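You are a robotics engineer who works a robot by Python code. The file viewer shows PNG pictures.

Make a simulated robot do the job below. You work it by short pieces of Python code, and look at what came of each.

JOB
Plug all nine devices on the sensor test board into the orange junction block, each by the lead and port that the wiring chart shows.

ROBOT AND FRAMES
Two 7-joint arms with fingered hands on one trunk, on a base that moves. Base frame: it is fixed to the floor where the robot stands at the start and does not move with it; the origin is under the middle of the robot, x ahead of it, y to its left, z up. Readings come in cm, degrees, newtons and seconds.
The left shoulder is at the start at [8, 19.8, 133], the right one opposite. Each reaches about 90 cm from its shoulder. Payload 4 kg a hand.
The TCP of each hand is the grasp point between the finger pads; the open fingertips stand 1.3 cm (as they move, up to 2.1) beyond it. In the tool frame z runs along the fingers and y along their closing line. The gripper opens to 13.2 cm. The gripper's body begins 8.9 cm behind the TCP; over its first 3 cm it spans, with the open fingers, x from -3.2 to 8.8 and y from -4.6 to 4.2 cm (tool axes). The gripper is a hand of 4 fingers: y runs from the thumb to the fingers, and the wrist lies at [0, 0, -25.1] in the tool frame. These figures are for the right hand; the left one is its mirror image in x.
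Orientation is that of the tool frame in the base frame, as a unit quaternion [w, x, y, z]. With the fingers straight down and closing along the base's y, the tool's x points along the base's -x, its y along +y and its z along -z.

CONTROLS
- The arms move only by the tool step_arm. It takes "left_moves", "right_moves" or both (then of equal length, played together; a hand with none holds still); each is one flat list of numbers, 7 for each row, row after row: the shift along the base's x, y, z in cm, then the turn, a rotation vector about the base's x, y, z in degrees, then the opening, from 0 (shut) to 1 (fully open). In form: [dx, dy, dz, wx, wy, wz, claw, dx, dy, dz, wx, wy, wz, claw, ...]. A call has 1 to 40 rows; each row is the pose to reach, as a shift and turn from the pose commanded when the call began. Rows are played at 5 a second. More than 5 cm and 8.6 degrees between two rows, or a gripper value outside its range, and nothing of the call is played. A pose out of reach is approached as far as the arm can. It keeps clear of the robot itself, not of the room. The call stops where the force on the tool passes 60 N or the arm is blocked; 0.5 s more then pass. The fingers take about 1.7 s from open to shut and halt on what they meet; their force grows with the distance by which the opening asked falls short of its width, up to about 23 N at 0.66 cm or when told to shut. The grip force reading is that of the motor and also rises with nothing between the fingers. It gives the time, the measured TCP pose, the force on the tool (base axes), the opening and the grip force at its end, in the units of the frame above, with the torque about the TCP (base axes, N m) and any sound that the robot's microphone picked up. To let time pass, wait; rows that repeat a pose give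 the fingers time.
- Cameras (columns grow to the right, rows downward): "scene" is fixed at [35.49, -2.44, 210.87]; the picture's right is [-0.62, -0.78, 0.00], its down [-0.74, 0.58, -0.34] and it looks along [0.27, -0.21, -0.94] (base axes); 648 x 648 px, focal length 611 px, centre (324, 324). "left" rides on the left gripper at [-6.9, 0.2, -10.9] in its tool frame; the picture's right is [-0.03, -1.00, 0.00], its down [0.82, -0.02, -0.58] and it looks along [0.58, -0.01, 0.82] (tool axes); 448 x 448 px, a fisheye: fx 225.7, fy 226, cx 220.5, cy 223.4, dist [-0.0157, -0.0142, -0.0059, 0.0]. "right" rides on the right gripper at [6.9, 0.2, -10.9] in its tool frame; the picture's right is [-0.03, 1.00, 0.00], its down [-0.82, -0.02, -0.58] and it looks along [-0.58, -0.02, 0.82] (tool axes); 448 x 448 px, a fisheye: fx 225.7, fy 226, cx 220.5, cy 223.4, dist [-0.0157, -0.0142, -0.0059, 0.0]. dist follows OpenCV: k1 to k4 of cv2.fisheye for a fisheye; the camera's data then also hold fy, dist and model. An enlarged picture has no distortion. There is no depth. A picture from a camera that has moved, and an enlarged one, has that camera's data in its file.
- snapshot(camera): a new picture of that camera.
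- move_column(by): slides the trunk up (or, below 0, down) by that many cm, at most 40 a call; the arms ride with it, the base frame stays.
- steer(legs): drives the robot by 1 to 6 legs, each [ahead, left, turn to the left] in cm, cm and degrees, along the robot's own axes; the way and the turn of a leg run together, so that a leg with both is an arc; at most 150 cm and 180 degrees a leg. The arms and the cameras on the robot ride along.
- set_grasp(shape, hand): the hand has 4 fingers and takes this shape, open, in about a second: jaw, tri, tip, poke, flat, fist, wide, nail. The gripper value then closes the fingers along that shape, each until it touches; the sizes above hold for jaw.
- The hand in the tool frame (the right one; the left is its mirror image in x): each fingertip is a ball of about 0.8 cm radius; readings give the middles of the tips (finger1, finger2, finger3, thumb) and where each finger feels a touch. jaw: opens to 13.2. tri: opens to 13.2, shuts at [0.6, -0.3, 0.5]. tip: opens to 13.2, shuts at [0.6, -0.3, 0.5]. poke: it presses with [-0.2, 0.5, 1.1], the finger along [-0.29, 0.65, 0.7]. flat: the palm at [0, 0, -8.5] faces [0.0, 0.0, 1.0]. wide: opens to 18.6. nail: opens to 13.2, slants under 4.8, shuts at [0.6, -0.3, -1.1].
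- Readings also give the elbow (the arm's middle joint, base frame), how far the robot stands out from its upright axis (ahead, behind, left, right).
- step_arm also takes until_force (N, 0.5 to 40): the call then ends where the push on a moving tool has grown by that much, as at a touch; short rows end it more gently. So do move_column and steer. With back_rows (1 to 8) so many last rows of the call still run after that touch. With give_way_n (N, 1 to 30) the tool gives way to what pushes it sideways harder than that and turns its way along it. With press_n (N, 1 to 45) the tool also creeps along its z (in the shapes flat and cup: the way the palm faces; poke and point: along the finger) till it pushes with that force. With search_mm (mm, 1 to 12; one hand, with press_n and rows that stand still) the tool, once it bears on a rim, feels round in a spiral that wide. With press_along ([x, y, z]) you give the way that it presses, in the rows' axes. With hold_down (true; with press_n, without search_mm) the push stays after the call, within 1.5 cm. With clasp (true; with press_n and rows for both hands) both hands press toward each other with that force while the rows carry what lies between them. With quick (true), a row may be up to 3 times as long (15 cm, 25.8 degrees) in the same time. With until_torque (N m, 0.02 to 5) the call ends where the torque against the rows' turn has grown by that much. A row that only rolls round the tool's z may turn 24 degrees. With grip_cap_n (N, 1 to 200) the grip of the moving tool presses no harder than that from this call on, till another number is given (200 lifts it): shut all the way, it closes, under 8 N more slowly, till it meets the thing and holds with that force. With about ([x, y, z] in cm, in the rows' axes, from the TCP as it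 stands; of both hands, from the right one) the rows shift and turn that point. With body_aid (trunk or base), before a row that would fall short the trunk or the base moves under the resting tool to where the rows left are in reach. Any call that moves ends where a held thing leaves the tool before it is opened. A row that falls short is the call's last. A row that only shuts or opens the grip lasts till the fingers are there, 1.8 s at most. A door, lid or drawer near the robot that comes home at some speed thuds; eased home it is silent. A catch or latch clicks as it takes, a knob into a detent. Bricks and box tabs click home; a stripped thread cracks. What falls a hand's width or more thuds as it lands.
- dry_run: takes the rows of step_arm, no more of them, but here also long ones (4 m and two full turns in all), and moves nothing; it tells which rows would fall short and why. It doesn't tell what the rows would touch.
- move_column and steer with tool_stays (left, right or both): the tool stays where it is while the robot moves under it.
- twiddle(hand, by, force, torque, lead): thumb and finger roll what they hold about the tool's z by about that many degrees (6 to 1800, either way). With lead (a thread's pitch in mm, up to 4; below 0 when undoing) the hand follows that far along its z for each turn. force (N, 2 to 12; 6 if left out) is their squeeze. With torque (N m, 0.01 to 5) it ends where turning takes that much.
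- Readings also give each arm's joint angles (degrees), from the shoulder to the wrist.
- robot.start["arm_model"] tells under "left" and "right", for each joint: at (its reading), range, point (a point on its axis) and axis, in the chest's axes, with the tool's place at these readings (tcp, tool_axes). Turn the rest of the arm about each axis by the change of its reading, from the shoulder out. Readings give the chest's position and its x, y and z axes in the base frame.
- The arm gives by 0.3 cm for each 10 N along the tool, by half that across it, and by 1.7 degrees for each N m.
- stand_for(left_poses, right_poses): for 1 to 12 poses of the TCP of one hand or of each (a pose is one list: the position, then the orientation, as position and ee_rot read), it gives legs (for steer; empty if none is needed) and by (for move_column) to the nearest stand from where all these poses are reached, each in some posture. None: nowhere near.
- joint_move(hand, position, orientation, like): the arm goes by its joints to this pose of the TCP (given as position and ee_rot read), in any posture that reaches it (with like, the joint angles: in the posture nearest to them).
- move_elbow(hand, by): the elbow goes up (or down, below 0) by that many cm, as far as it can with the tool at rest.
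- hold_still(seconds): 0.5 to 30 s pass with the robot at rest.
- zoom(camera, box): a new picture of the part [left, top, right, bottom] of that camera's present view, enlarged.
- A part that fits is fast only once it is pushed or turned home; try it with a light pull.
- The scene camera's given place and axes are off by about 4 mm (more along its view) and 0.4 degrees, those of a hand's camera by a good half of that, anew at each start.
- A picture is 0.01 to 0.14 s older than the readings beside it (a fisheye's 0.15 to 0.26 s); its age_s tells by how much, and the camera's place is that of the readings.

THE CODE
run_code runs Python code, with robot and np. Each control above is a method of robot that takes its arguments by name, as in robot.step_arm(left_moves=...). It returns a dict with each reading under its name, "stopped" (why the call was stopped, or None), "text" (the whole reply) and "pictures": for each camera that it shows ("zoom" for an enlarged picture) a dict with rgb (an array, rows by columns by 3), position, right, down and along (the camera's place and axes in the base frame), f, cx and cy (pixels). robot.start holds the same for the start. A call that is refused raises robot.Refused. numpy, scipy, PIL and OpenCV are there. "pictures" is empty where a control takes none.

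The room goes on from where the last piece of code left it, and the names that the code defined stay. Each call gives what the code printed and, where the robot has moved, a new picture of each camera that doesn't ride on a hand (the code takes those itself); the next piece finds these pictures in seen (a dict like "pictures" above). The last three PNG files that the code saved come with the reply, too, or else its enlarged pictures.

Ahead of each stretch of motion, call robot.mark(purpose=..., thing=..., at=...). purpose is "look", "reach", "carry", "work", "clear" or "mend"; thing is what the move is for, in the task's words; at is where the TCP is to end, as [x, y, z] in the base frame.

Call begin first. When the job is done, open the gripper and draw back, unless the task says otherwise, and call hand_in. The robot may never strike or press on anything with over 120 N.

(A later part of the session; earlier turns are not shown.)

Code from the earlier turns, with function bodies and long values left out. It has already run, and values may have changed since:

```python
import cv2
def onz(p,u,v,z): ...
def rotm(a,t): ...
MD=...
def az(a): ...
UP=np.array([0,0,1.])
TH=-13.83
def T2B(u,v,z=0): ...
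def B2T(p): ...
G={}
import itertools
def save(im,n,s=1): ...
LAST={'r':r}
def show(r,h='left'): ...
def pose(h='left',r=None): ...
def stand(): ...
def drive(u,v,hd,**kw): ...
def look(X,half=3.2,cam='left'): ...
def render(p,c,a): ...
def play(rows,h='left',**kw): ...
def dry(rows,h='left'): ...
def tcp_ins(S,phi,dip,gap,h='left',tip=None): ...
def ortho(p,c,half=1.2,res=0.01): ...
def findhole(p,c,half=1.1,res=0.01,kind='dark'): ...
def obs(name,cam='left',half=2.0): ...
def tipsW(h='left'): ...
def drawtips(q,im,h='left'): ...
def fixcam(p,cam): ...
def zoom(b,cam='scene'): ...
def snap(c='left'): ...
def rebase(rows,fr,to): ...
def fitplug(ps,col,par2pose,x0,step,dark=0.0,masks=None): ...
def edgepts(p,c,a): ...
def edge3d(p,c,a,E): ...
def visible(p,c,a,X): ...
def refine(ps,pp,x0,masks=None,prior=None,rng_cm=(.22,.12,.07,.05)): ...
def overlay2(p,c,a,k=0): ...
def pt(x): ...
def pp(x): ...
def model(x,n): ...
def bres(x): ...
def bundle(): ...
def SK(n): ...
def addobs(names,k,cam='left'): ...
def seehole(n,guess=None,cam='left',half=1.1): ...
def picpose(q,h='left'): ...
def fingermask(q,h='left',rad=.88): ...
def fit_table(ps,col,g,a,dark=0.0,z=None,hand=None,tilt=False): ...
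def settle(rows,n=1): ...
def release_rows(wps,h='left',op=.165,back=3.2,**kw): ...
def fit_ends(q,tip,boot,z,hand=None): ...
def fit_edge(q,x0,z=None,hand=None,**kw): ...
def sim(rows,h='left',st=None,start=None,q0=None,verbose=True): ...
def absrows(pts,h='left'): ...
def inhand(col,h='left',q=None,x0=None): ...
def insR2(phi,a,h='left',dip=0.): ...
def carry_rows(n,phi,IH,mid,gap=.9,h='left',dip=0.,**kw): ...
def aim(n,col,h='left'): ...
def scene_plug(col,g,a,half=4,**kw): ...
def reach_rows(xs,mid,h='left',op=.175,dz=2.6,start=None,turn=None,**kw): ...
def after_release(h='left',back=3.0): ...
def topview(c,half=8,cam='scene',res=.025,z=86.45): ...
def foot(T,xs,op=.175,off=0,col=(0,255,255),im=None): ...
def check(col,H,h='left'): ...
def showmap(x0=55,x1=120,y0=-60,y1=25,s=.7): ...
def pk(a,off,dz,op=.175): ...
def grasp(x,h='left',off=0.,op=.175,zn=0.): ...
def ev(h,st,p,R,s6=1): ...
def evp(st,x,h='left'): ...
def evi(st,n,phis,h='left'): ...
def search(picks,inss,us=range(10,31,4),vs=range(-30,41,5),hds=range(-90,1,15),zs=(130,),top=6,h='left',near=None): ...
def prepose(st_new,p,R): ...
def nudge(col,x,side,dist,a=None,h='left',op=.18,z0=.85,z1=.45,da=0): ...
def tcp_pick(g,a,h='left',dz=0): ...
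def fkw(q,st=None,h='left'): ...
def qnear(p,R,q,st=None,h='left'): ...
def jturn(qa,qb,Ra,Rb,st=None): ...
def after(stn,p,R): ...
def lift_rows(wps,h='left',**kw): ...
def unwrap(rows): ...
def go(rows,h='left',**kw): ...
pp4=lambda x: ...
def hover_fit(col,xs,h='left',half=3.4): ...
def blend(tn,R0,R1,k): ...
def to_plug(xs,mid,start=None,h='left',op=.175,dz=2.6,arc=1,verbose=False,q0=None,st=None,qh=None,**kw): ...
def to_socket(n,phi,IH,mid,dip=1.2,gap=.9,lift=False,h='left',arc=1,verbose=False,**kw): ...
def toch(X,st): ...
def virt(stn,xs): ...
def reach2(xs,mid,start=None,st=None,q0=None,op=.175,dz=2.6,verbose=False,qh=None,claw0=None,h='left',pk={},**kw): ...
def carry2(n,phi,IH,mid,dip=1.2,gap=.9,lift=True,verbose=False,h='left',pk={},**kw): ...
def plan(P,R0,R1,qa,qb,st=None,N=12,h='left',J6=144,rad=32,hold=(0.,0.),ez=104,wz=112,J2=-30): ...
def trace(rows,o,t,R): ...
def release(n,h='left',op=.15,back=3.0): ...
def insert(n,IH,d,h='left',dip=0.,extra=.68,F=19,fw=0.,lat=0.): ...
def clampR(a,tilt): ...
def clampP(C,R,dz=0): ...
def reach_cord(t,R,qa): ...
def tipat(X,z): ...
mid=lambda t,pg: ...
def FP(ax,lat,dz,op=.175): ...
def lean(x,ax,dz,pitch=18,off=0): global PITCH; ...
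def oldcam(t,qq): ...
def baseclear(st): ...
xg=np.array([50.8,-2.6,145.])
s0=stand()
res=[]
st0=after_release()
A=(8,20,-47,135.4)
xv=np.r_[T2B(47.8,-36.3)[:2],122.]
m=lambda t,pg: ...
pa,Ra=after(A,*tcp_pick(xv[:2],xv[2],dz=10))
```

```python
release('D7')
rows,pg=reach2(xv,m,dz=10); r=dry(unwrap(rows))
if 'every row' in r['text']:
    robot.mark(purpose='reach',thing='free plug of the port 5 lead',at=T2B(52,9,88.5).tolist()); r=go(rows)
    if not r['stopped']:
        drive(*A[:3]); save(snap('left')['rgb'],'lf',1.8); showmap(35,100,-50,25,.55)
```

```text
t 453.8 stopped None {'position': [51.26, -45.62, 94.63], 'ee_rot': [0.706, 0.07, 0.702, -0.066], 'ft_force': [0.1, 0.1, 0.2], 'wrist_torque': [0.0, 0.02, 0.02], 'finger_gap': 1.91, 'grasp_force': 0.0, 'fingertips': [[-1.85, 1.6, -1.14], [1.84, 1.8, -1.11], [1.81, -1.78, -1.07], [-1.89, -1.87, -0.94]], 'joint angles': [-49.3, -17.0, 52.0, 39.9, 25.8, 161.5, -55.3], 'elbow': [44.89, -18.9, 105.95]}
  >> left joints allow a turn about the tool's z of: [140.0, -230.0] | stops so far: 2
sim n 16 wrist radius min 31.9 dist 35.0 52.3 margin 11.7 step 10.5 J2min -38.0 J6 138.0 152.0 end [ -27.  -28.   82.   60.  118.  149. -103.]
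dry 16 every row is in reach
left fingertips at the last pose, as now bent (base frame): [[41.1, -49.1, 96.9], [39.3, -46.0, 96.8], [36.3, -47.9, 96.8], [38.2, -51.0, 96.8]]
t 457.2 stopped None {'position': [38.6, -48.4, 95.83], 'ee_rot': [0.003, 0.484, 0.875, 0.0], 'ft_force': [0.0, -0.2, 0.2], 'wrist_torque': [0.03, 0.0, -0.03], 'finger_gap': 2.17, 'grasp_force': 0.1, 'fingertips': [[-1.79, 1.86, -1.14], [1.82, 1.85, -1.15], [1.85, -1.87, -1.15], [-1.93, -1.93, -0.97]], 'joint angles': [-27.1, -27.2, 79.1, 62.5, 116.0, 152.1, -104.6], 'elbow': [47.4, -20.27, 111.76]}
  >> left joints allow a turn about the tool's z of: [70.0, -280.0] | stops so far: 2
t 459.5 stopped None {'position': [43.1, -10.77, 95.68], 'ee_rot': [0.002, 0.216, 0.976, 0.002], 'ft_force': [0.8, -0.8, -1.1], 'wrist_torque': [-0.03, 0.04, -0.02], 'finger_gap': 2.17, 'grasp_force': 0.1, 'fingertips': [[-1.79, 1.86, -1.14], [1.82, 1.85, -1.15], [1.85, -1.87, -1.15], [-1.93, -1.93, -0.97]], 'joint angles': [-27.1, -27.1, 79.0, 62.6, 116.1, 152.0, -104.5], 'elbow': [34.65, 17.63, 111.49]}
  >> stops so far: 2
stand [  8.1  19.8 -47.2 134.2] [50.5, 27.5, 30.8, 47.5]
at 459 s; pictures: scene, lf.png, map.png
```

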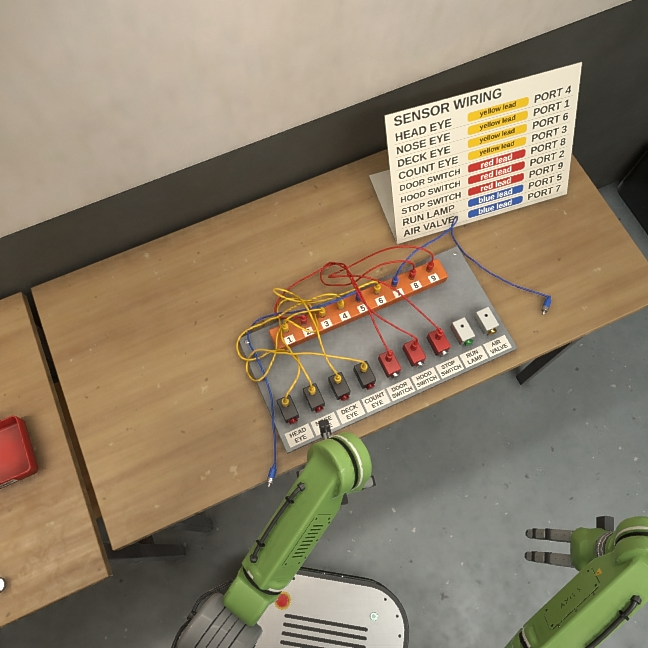

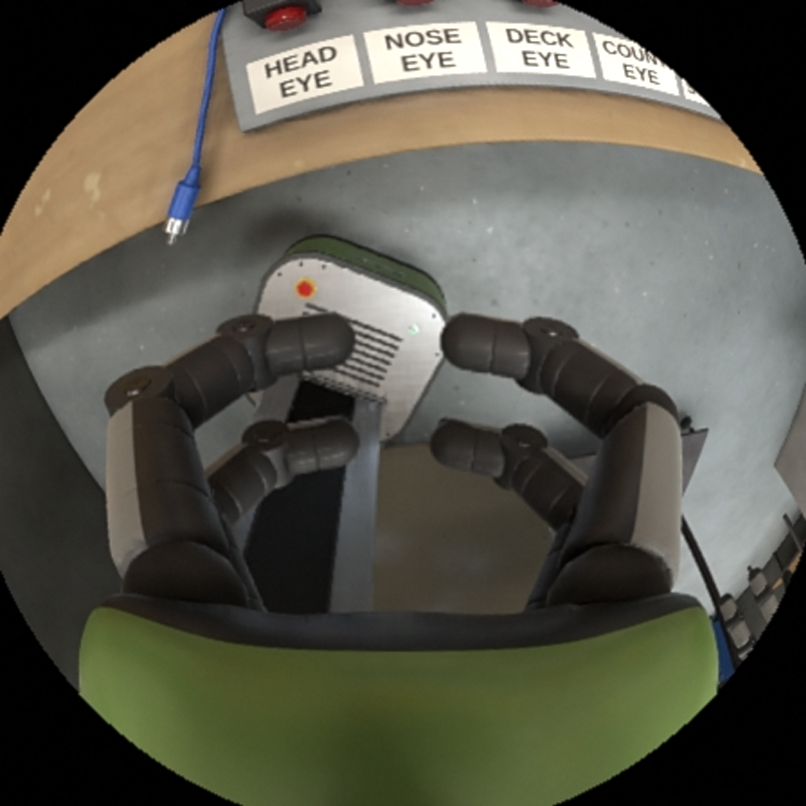

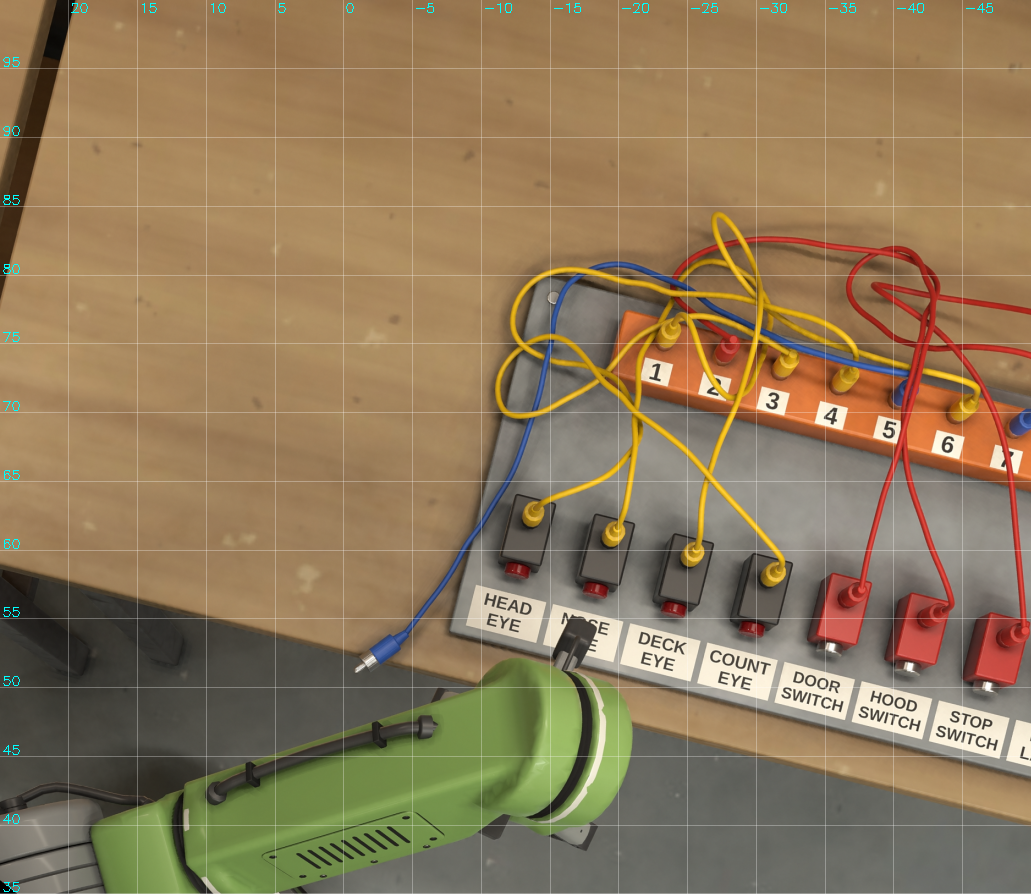

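```python
xs,im=scene_plug('B',[52.5,-2.8],128); print('scene',xs.round(2),B2T(xs[:2]).round(1),LAST['rms'])
q=look([xs[0],xs[1],86.5],4,'left'); x1,o=fit_table([q],'B',xs[:2],xs[2]); print('hand',x1.round(2),B2T(x1[:2]).round(1),LAST['rms'])
save(np.hstack([cv2.resize(im,(600,600)),cv2.resize(o[0],(600,600))]),'fit')
showmap(62,88,-50,-8,1.3)
```

```text
scene [ 52.5   -2.76 126.57] [51.6  9.9] 0.009025799623977407
hand [ 52.76  -2.82 126.58] [51.9  9.9] 0.0058511764521459115
at 459 s; pictures: fit.png, map.png
```

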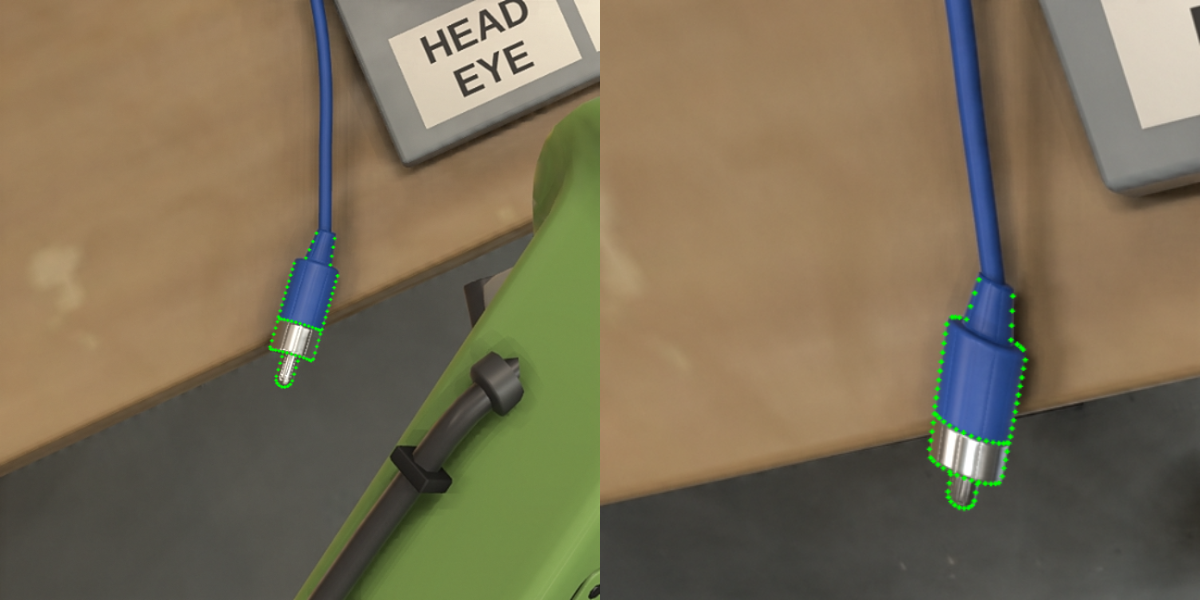

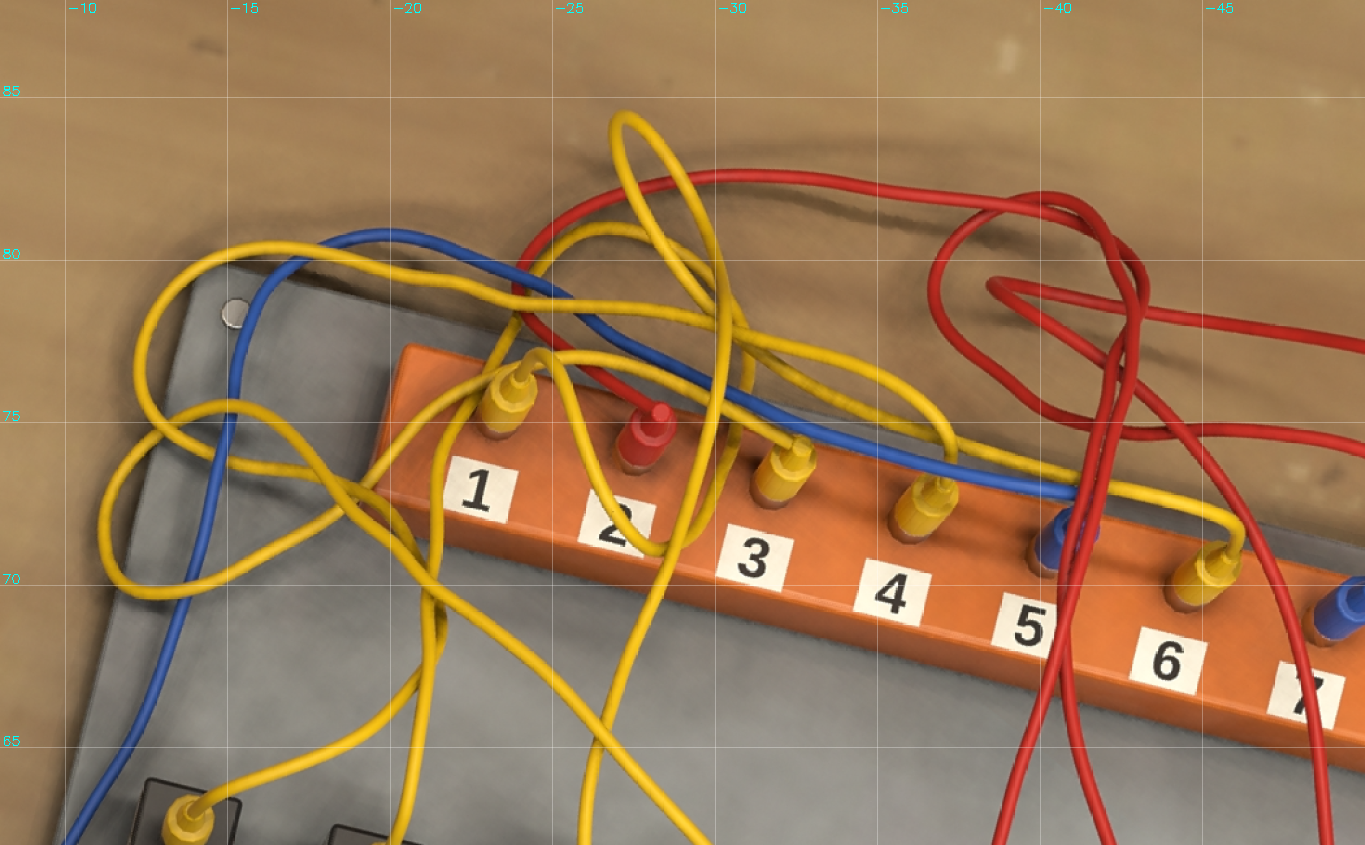

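```python
ims=[]
for c_ in([74,-14.5],[79,-19],[77.5,-27]):
    q=look([c_[0],c_[1],86.4],5,'scene'); ims.append(cv2.resize(q['rgb'],(620,620)))
save(np.hstack(ims),'z')
T=topview([73.5,-15.3],5.2,res=.01); save(T['img'],'top')
```

```text
at 459 s; pictures: z.png, top.png
```

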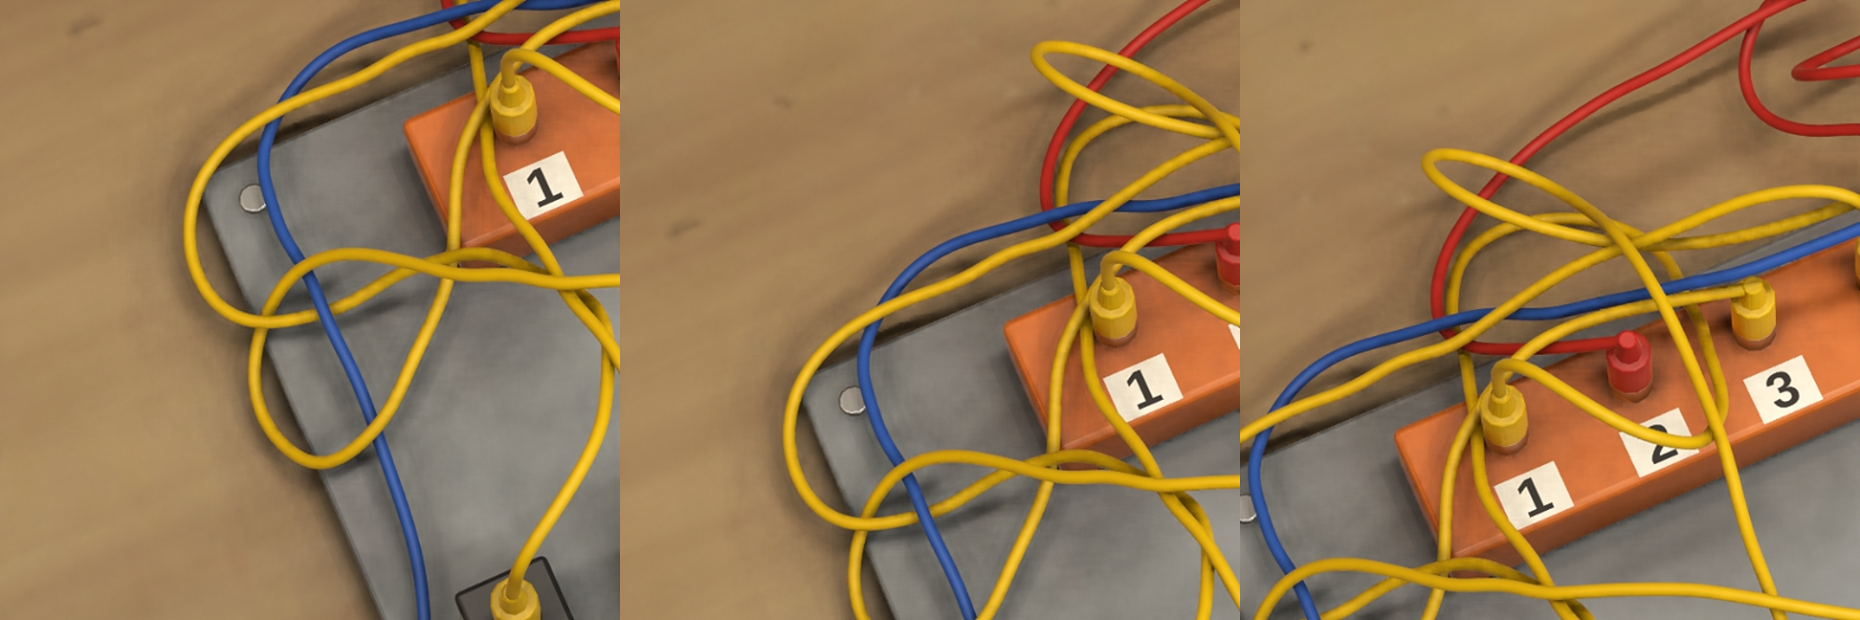

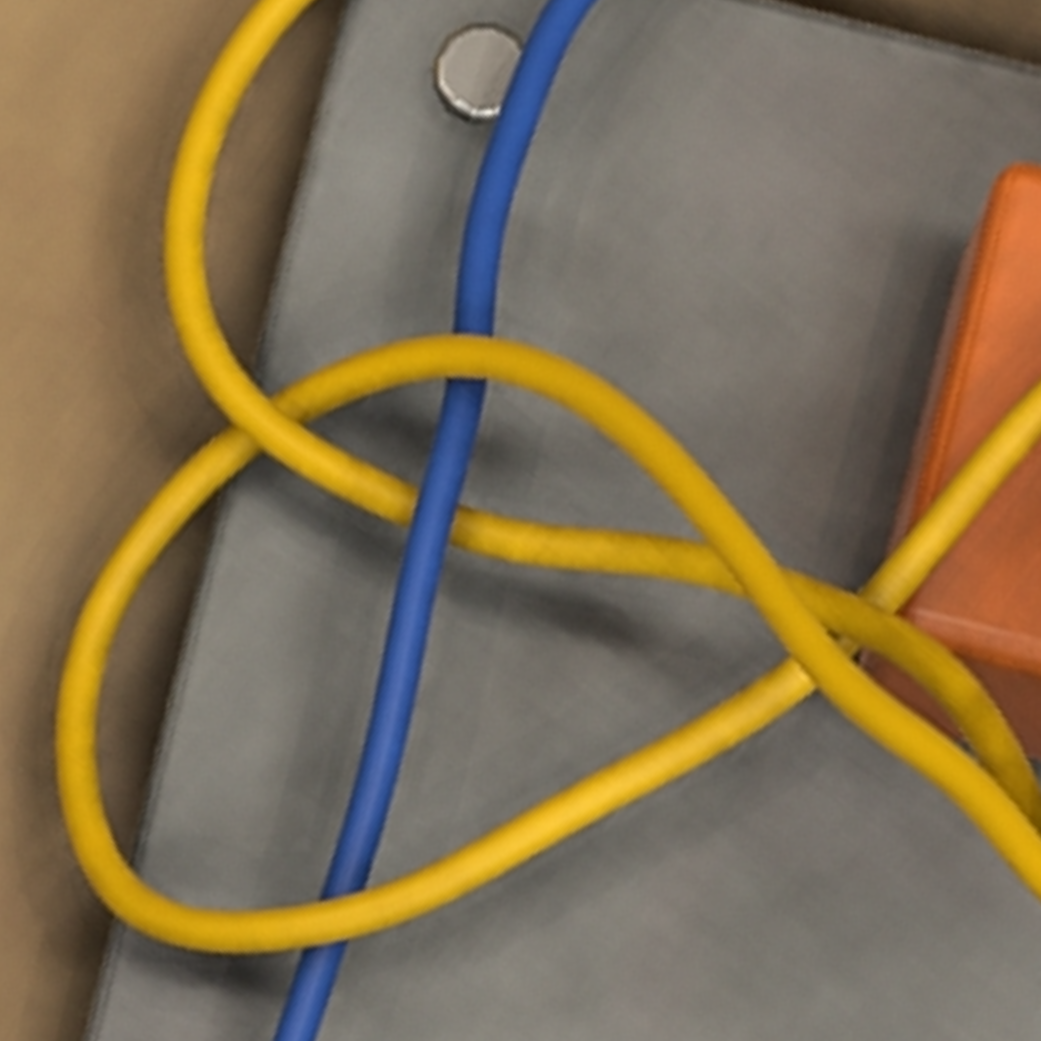

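```python
m=lambda t,pg:[pg+(t-pg)*[.45,.45,.75],pg+(t-pg)*[.08,.08,.3]]
rows,pg=reach2(x1,m,verbose=True); r=dry(unwrap(rows))
if 'every row' in r['text']:
    robot.mark(purpose='reach',thing='free plug of the port 5 lead',at=pg.tolist()); r=go(rows); x2=hover_fit('B',x1)
```

```text
sim n 7 wrist radius min 34.4 dist 37.3 41.9 margin 17.8 step 11.6 J2min -32.0 J6 134.0 146.0 end [  -6.  -26.   65.   67.  130.  134. -139.]
[45.3  0.7] 95.5 low [44.  1.] 95.0 wrist [44.  2.] 121.0 r 36.0 [ -25.  -29.   77.   68.  120.  146. -103.]
[47.7  3.1] 94.7 low [46.  4.] 95.0 wrist [46.  5.] 120.0 r 34.0 [ -20.  -32.   74.   73.  123.  142. -112.]
[50.1  5.4] 93.4 low [49.  6.] 93.0 wrist [49.  7.] 118.0 r 34.0 [ -14.  -31.   72.   73.  125.  140. -124.]
[52.3  7.5] 91.3 low [51.  8.] 91.0 wrist [51.  8.] 116.0 r 35.0 [  -9.  -29.   69.   71.  128.  138. -134.]
[53.2  8.3] 89.6 low [52.  9.] 90.0 wrist [53.  9.] 115.0 r 36.0 [  -7.  -28.   68.   68.  130.  135. -139.]
[53.5  8.6] 88.4 low [52. 10.] 88.0 wrist [53.  9.] 113.0 r 36.0 [  -6.  -26.   65.   67.  130.  134. -139.]
[53.5  8.6] 88.4 low [52. 10.] 88.0 wrist [53.  9.] 113.0 r 36.0 [  -6.  -26.   65.   67.  130.  134. -139.]
dry 7 every row is in reach
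left fingertips at the last pose, as now bent (base frame): [[56.4, -4.7, 89.6], [54.2, -1.8, 89.6], [51.2, -4.0, 89.6], [53.4, -7.0, 89.5]]
t 461.7 stopped None {'position': [53.83, -4.35, 88.45], 'ee_rot': [0.003, 0.448, 0.894, -0.003], 'ft_force': [0.2, 0.2, 0.1], 'wrist_torque': [0.03, 0.01, 0.01], 'finger_gap': 2.17, 'grasp_force': 0.0, 'fingertips': [[-1.79, 1.86, -1.14], [1.82, 1.85, -1.15], [1.85, -1.87, -1.15], [-1.93, -1.93, -0.97]], 'joint angles': [-7.1, -29.6, 70.9, 63.8, 132.1, 131.8, -137.3], 'elbow': [35.77, 20.75, 109.1]}
  >> left joints allow a turn about the tool's z of: [40.0, -330.0] | stops so far: 2
fit [ 52.47  -2.72 126.77] moved [-0.29  0.09  0.19] rms 0.015
at 462 s; pictures: scene, fit.png
```

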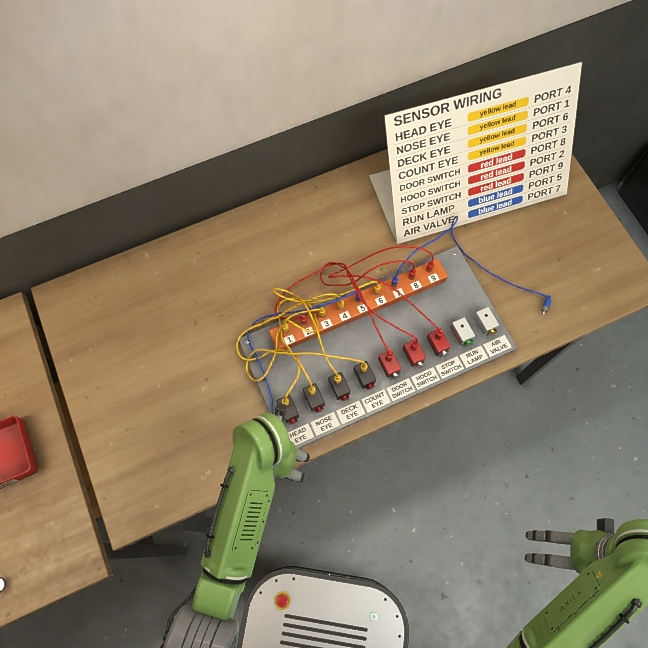

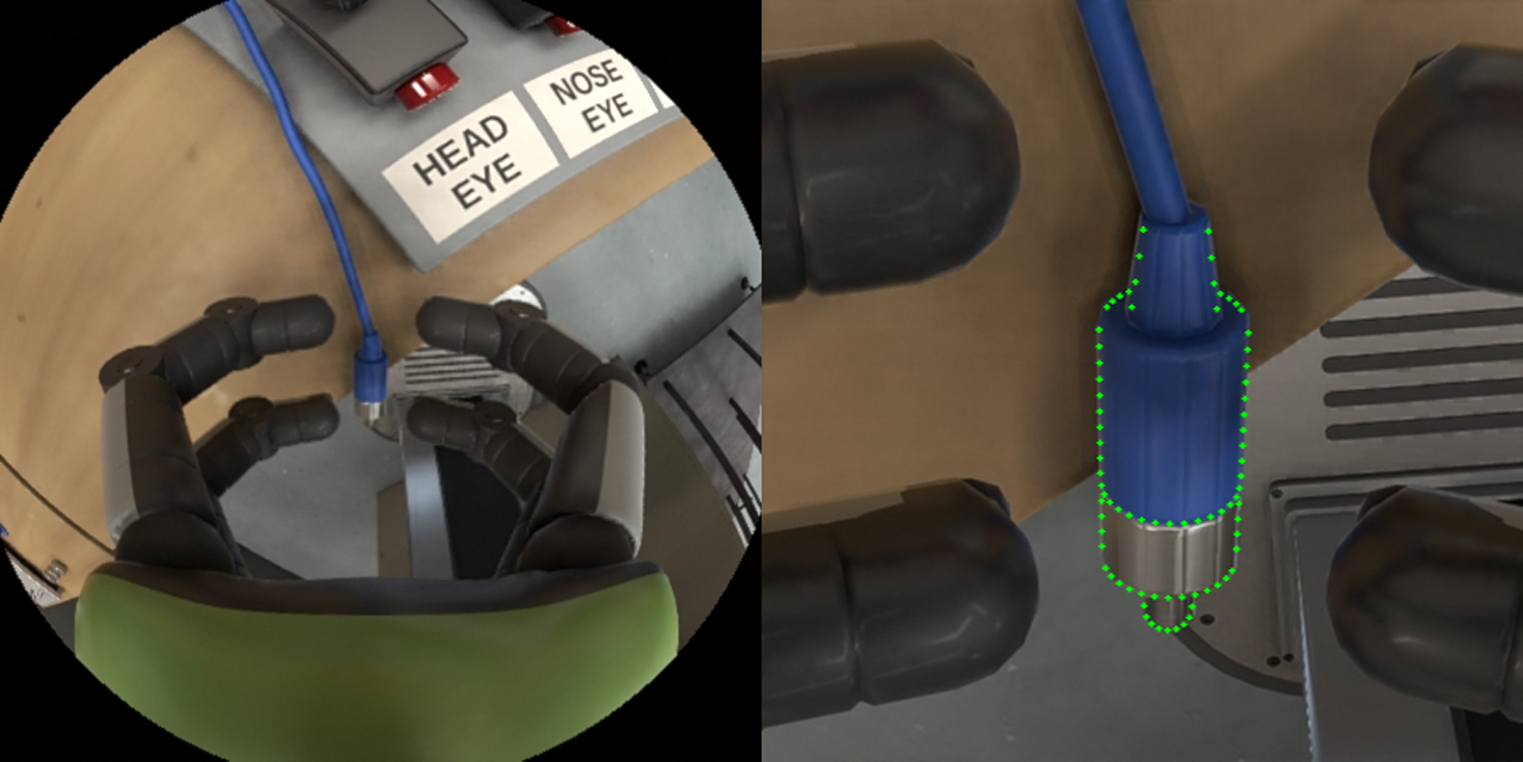

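```python
q=look([53.8,-7.6,86],3,'left'); save(q['rgb'],'z',1.5)
b=snap('left'); e=az(x2[2]); l=np.cross(-UP,e)
for px,z in(((422,270),86.25),((424,274),85.75),((492,305),85.75),((392,368),85.75),((355,392),85.75),((320,200),86.0),((350,280),86.2)):
    X=onz(b,px[0]/1.7,px[1]/1.7,z)-np.r_[x2[:2],0]; print(px,round(X@e,2),round(X@l,2))
print(q['f'])
QZ=q
```

```text
(422, 270) -4.41 -1.79
(424, 274) -4.08 -1.95
(492, 305) -2.94 -4.85
(392, 368) 0.2 -0.92
(355, 392) 1.52 0.68
(320, 200) -6.91 1.9
(350, 280) -3.92 0.83
897.1
at 462 s; pictures: z.png
```

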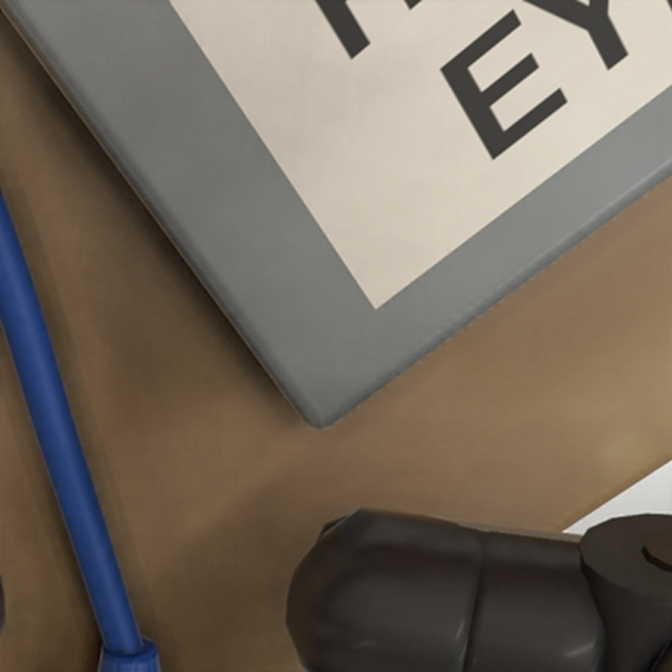

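```python
p0,R0=lean(x2,.25,0,pitch=.5,off=.22)
robot.mark(purpose='reach',thing='free plug of the port 5 lead',at=p0.tolist())
r=play(absrows([(p0+[0,0,z],R0,.175) for z in (2.0,1.0,.35,.0)]))
if not r['stopped'] and abs(r['left_ft_force'][2])<4:
    play([[0,0,0,0,0,0,0],[0,0,0,0,0,0,0],[0,0,0,0,0,0,0]],grip_cap_n=5)
    IH=inhand('B'); print(IH['x'].round(2),IH['zg'],IH['rms'],IH['a'].round(3))
    save(np.hstack([snap('left')['rgb'],IH['im']]),'fit',1.5)
```

```text
t 462.8 stopped None {'position': [53.48, -3.8, 85.91], 'ee_rot': [0.003, 0.448, 0.894, -0.003], 'ft_force': [0.1, 0.3, 1.0], 'wrist_torque': [0.02, -0.01, 0.0], 'finger_gap': 2.17, 'grasp_force': 0.1, 'fingertips': [[-1.79, 1.86, -1.14], [1.82, 1.85, -1.15], [1.85, -1.87, -1.15], [-1.93, -1.93, -0.97]], 'joint angles': [-6.9, -29.3, 66.4, 64.9, 135.3, 126.8, -134.2], 'elbow': [35.47, 21.23, 108.53]}
  >> left joints allow a turn about the tool's z of: [40.0, -320.0] | stops so far: 2
t 464.7 stopped None {'position': [53.48, -3.79, 85.92], 'ee_rot': [0.003, 0.448, 0.894, -0.003], 'ft_force': [-0.2, 0.5, 0.4], 'mean force': [0.02, -0.04, 0.3], 'wrist_torque': [-0.02, -0.01, 0.03], 'finger_gap': 0.22, 'grasp_force': 4.6, 'fingertips': [[-1.81, 0.61, -1.03], [1.8, 1.28, -1.06], [1.85, -1.23, -1.1], [-1.88, -0.87, -0.96]], 'touch': [None, [1.88, 0.75, -0.85], [1.8, -0.59, -0.85], None], 'joint angles': [-6.9, -29.3, 66.4, 65.0, 135.3, 126.8, -134.2], 'elbow': [35.37, 21.27, 108.02]}
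  >> left joints allow a turn about the tool's z of: [40.0, -320.0] | stops so far: 2
[ 1.75  0.04 -0.49  0.35  0.39] 0.4292747414030039 0.004342320474202903 [ 1.     0.006 -0.009]
at 465 s; pictures: scene, fit.png
```

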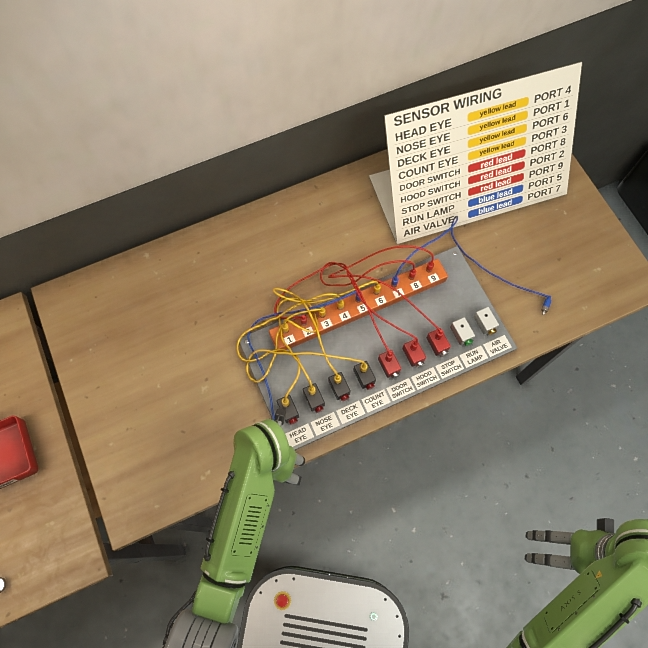

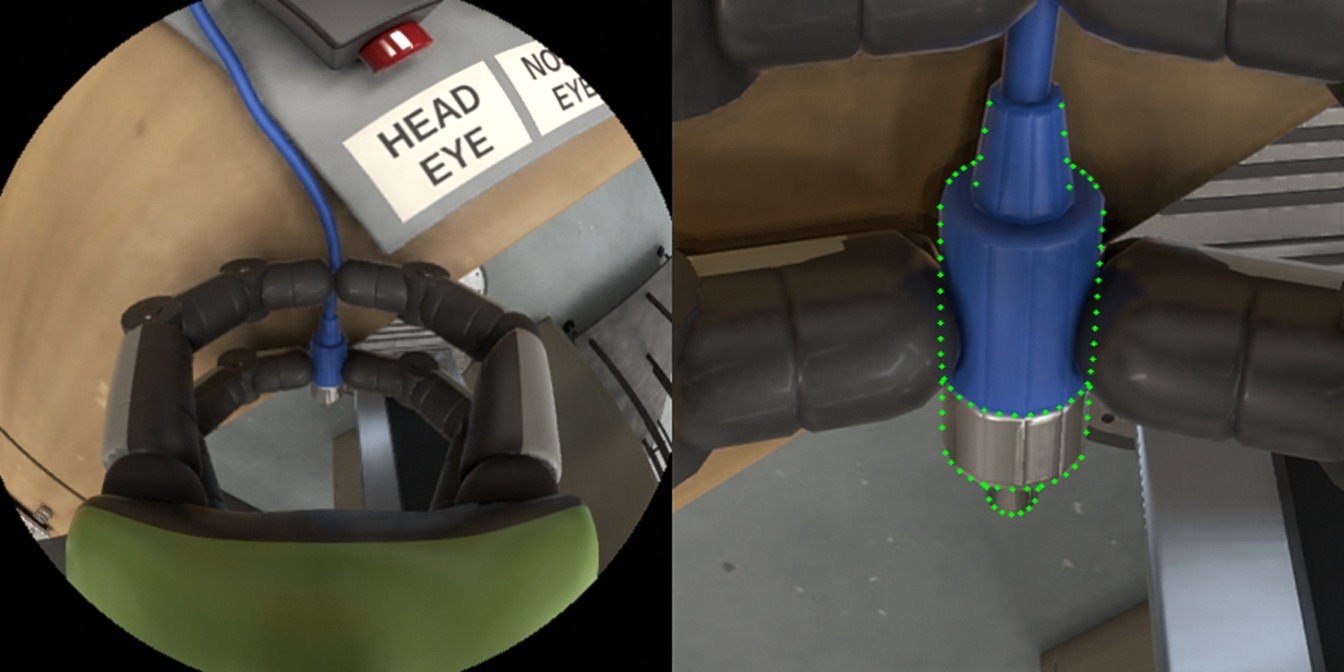

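```python
B=(30.5,-4,-79,134.2)
for Bs in [(30,-1,-80,134.2),(30.5,-4,-79,134.2),(31,-6,-78,134.2),(31,-7.5,-77,134.2),(31,-6,-78,132)]:
    print(Bs,[(round(a),b) for a,b in [evi(Bs,'D8',(-3,)),evi(Bs,'D8',(3,)),evi(Bs,'D9',(0,)),evi(Bs,'D9',(8,))]],round(evp(Bs,[44.3,-71.2,115.4]),1),round(baseclear(Bs),1))
B=(31,-6.5,-77.5,134.2)
pe=T2B(71,-38,116); Re=insR2(-3,IH['a'],'left',0)
p1,R1=prepose(B,pe,Re); print(B2T(p1[:2]),p1[2],np.degrees(np.arctan2(R1[1,2],R1[0,2]))-TH,ev('left',stand(),p1,R1))
t,R=pose(); p0=t+[0,0,2.6]; qa=qnear(p0,R,np.array(LAST['r']['left_joint angles']))
wps,Q=plan([p0,p0+T2B(1,1.5,6),(p0+p1)/2+[0,0,3],p1],R,R1,qa,ev('left',stand(),p1,R1)[1],hold=(.5,1.))
rows=lift_rows(wps,wmax=8.2); o=sim(rows); trace(rows,o,t,R); dry(unwrap(rows))
```

```text
(30, -1, -80, 134.2) [(22, -3), (26, 3), (14, 0), (3, 8)] -99 13.2
(30.5, -4, -79, 134.2) [(17, -3), (24, 3), (21, 0), (11, 8)] 3.8 14.4
(31, -6, -78, 134.2) [(15, -3), (21, 3), (25, 0), (15, 8)] 10.1 15.2
(31, -7.5, -77, 134.2) [(13, -3), (18, 3), (25, 0), (17, 8)] 14.2 16.4
(31, -6, -78, 132) [(14, -3), (21, 3), (27, 0), (18, 8)] 13.3 15.2
[58.45513063 12.83845125] 116.0 27.30149031408128 (np.float64(16.998011922100964), array([-37.15197215, -12.45457667,  29.66117889, 104.79339778,
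        45.43293964, 119.24754034, -72.47704647]))
sim n 19 wrist radius min 31.9 dist 35.2 42.2 margin 23.9 step 7.8 J2min -35.0 J6 120.0 140.0 end [-37. -28.  56.  86.  46. 120. -66.]
[52.8  9.1] 86.5 low [51. 10.] 87.0 wrist [53.  9.] 112.0 r 36.0 [  -6.  -28.   65.   66.  134.  129. -136.]
[52.8  9.1] 87.3 low [51. 10.] 87.0 wrist [53.  9.] 112.0 r 36.0 [  -6.  -28.   65.   67.  132.  131. -138.]
[52.8  9.1] 88.5 low [51. 10.] 89.0 wrist [53.  9.] 114.0 r 36.0 [  -6.  -29.   67.   67.  131.  134. -139.]
[53.1  9.7] 90.3 low [52. 11.] 90.0 wrist [52.  9.] 115.0 r 35.0 [  -7.  -30.   68.   70.  125.  138. -139.]
[53.4 10.2] 92.1 low [52. 11.] 92.0 wrist [50.  9.] 117.0 r 34.0 [ -10.  -31.   69.   75.  118.  140. -135.]
[53.7 10.5] 93.6 low [52. 11.] 93.0 wrist [48.  8.] 118.0 r 33.0 [ -14.  -33.   70.   77.  111.  139. -129.]
[54.  10.6] 95.2 low [52. 11.] 95.0 wrist [46.  7.] 118.0 r 33.0 [ -18.  -34.   70.   79.  104.  139. -124.]
[54.2 10.7] 96.8 low [50. 12.] 96.0 wrist [44.  6.] 119.0 r 32.0 [ -22.  -34.   69.   82.   97.  140. -119.]
[54.5 10.7] 98.5 low [50. 12.] 97.0 wrist [42.  5.] 119.0 r 32.0 [ -26.  -35.   70.   82.   90.  139. -114.]
[54.8 10.8] 100.2 low [51. 12.] 99.0 wrist [40.  4.] 119.0 r 32.0 [ -29.  -35.   70.   82.   83.  139. -108.]
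[55.  10.8] 102.0 low [51. 12.] 100.0 wrist [38.  3.] 119.0 r 32.0 [ -32.  -35.   69.   82.   76.  139. -104.]
[55.4 10.9] 103.8 low [52. 11.] 101.0 wrist [37.  2.] 119.0 r 32.0 [-35. -34.  68.  83.  70. 138. -99.]
[55.7 11. ] 105.6 low [52. 11.] 102.0 wrist [36.  2.] 118.0 r 32.0 [-37. -33.  65.  84.  65. 136. -94.]
[56.1 11.2] 107.4 low [53. 11.] 104.0 wrist [35.  2.] 118.0 r 32.0 [-38. -31.  62.  86.  60. 134. -89.]
[56.6 11.4] 109.3 low [54. 11.] 105.0 wrist [35.  2.] 117.0 r 32.0 [-39. -29.  58.  88.  56. 131. -84.]
[57.1 11.8] 111.2 low [55. 11.] 107.0 wrist [35.  1.] 116.0 r 32.0 [-39. -30.  59.  86.  52. 128. -77.]
[57.5 12.1] 112.9 low [56. 12.] 109.0 wrist [35.  1.] 115.0 r 32.0 [-39. -29.  57.  85.  48. 124. -70.]
[58.1 12.5] 114.8 low [57. 12.] 110.0 wrist [36.  1.] 115.0 r 33.0 [-38. -29.  57.  85.  46. 121. -66.]
[58.5 12.8] 116.0 low [58. 12.] 112.0 wrist [36.  1.] 116.0 r 33.0 [-37. -28.  56.  86.  46. 120. -66.]
dry 19 every row is in reach
left fingertips at the last pose, as now bent (base frame): [[58.8, -1.2, 117.8], [58.5, -0.6, 114.2], [59.1, -3.0, 114.2], [59.1, -2.6, 117.9]]
at 465 s; pictures: scene
```

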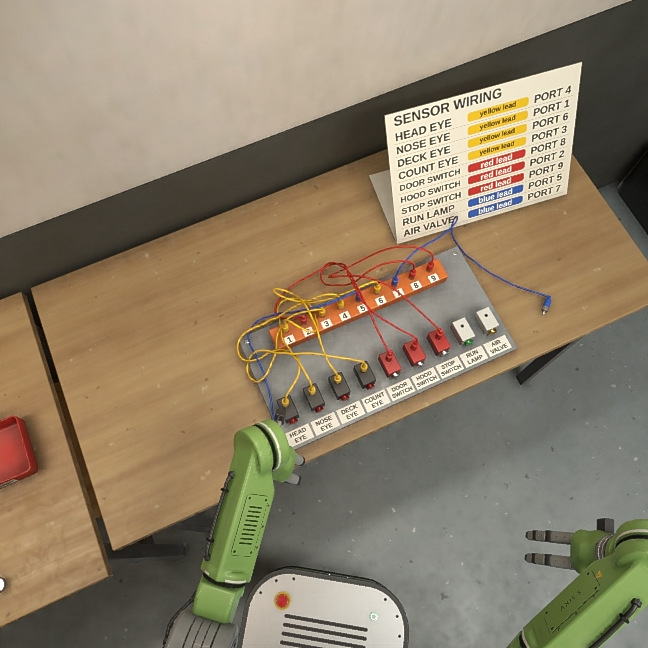

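```python
pe=T2B(72,-37,117.5); p1,R1=prepose(B,pe,Re)
wps,Q=plan([p0,p0+T2B(1.2,1.5,6),(p0+p1)/2+[0,0,2],p1],R,R1,qa,ev('left',stand(),p1,R1)[1],hold=(.5,1.))
rows=lift_rows(wps,wmax=7.5); o=sim(rows); r=dry(unwrap(rows))
if 'every row' in r['text']:
    robot.mark(purpose='carry',thing='port 5 lead to RUN LAMP',at=(SK('D8')+[0,0,5.5]).tolist())
    r=go(rows,grip_cap_n=10)
    I=inhand('B'); print(I['x'].round(2),I['aW'].round(2)); save(np.hstack([snap('left')['rgb'],I['im']]),'fit',1.5)
    showmap(52,90,-52,-2,.9)
```

```text
sim n 20 wrist radius min 31.5 dist 35.2 42.2 margin 23.7 step 7.5 J2min -35.0 J6 118.0 140.0 end [-36. -32.  61.  87.  48. 118. -66.]
dry 20 every row is in reach
left fingertips at the last pose, as now bent (base frame): [[59.4, 0.0, 119.3], [59.2, 0.7, 115.7], [59.8, -1.8, 115.7], [59.8, -1.3, 119.4]]
t 469.9 stopped None {'position': [60.48, -0.31, 117.39], 'ee_rot': [0.703, -0.083, 0.702, 0.085], 'ft_force': [-0.1, -0.5, -1.0], 'wrist_torque': [0.02, 0.0, 0.0], 'finger_gap': 0.15, 'grasp_force': 10.2, 'fingertips': [[-1.81, 0.61, -1.03], [1.78, 1.19, -1.14], [1.85, -1.23, -1.1], [-1.91, -0.73, -1.08]], 'touch': [None, [1.77, 0.68, -0.91], [1.81, -0.55, -0.94], None], 'joint angles': [-36.6, -38.3, 71.9, 79.1, 46.6, 119.2, -63.4], 'elbow': [32.72, 23.06, 109.08]}
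  >> left joints allow a turn about the tool's z of: [110.0, -250.0] | stops so far: 2
[ 1.77  0.03  0.73 -0.41  0.47] [ 0.02 -0.   -1.  ]
at 470 s; pictures: scene, fit.png, map.png
```

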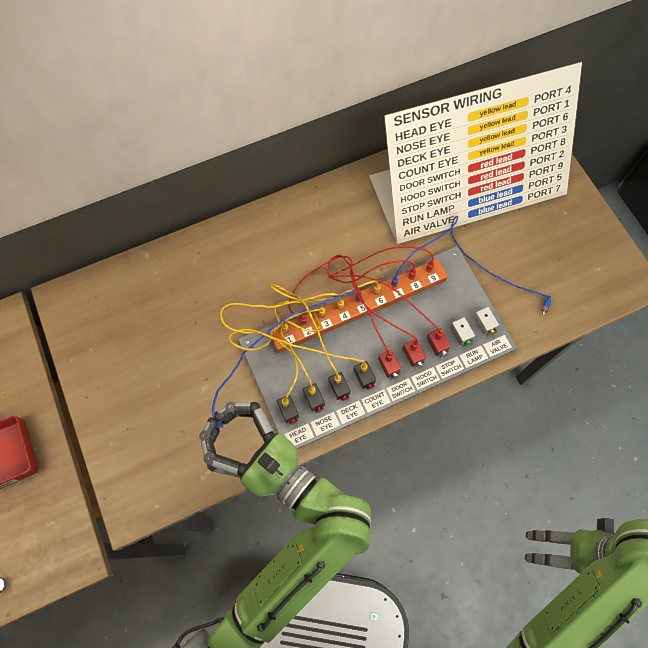

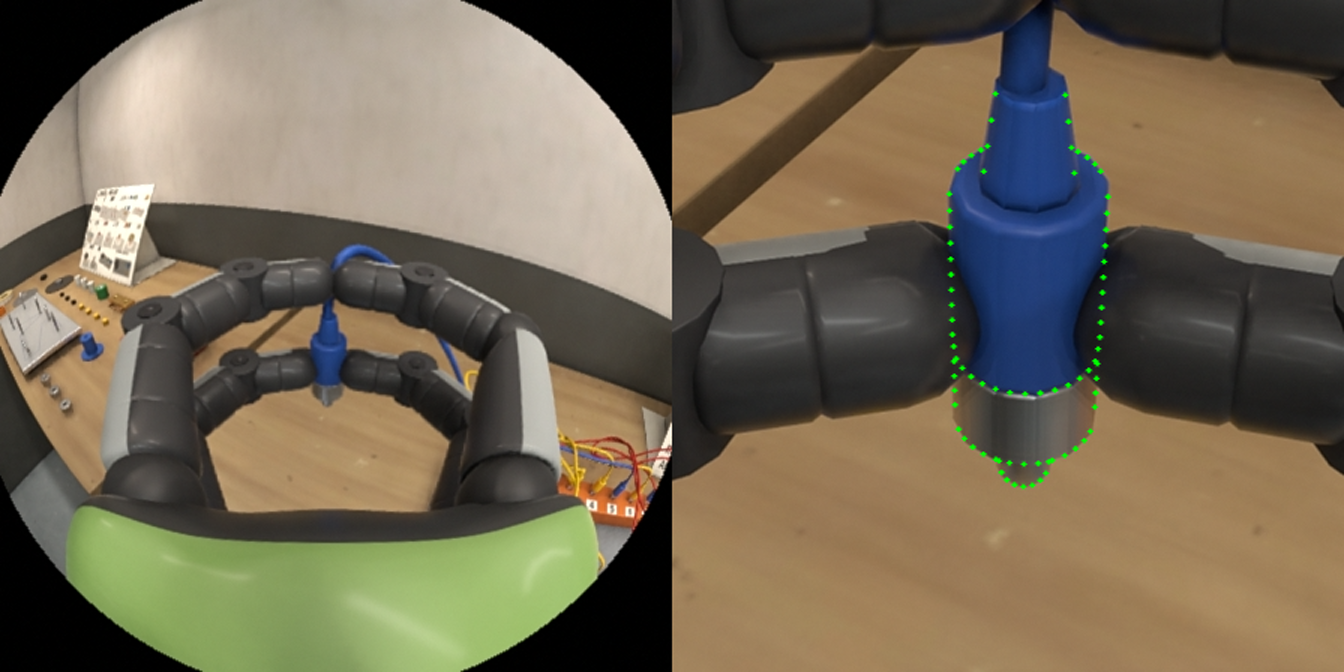

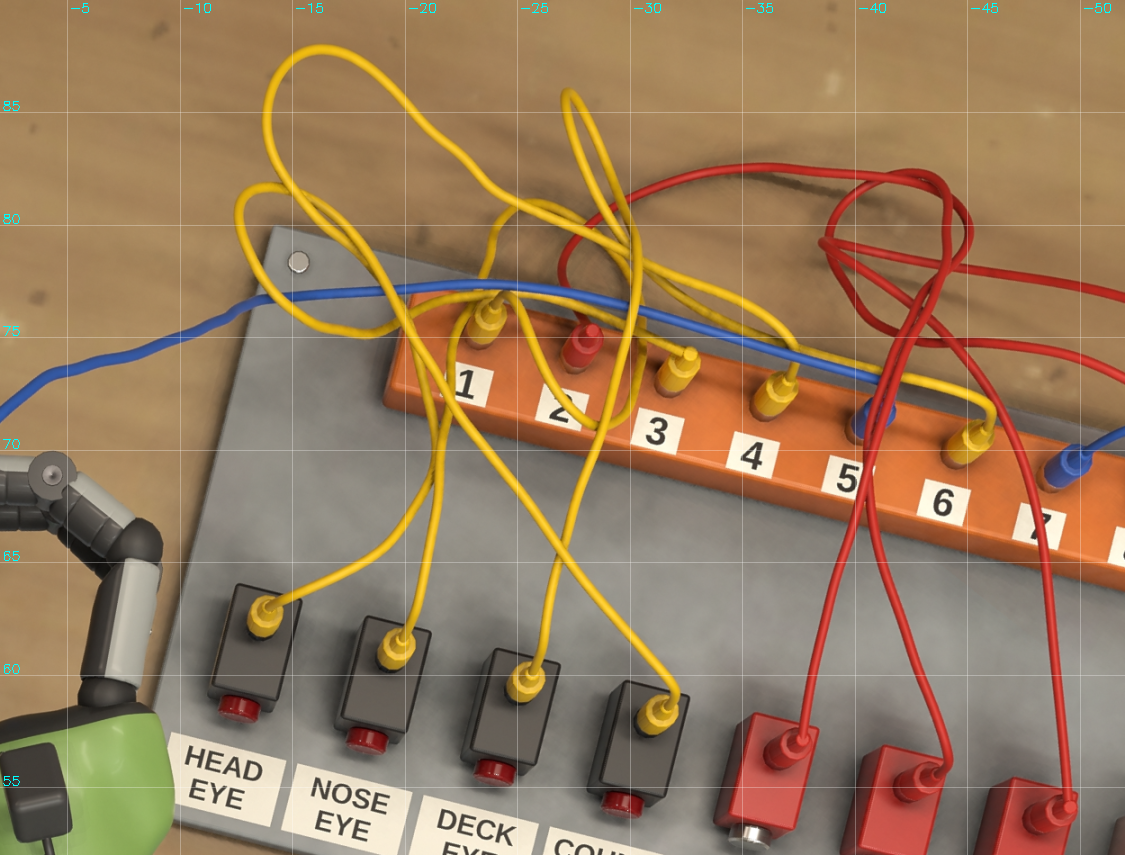

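```python
def arcleg(u,v,hd):
    x,y,h0=LAST['r']['robot x, y, heading']; d=rotm(UP,-np.radians(h0))@(T2B(u,v)-np.array([x,y,0])); t=np.radians(hd-h0)
    V=np.array([[np.sin(t),-(1-np.cos(t))],[1-np.cos(t),np.sin(t)]])/t; d=np.linalg.solve(V,d[:2]); return np.array([d[0],d[1],hd-h0])
leg=arcleg(*B[:3]); print(leg)
r=robot.steer(legs=[(leg*.64).tolist()]); show(r); print(np.round(stand(),1),B2T(pose()[0][:2]))
I=inhand('B'); print(I['x'].round(2),I['aW'].round(2)); save(np.hstack([snap('left')['rgb'],I['im']]),'fit',1.5)
showmap(52,95,-58,-8,.9)
```

```text
[ 35.37161104  -0.24756967 -30.3       ]
t 472.3 stopped None {'position': [64.24, -34.23, 117.32], 'ee_rot': [0.707, 0.036, 0.705, -0.035], 'ft_force': [0.1, 0.6, 0.3], 'wrist_torque': [0.0, 0.01, -0.03], 'finger_gap': 0.15, 'grasp_force': 10.1, 'fingertips': [[-1.81, 0.61, -1.03], [1.78, 1.19, -1.14], [1.85, -1.23, -1.1], [-1.91, -0.73, -1.08]], 'touch': [None, [1.85, 0.69, -0.91], [1.77, -0.58, -0.95], None], 'joint angles': [-36.5, -38.3, 71.8, 79.1, 46.6, 119.2, -63.3], 'elbow': [45.95, -2.84, 108.64]}
  >> stops so far: 2
[ 24.7   4.5 -66.4 134.1] [ 70.56003885 -17.88159439]
[ 1.75  0.03  0.27 -0.51  0.47] [ 0.01 -0.01 -1.  ]
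at 473 s; pictures: scene, fit.png, map.png
```

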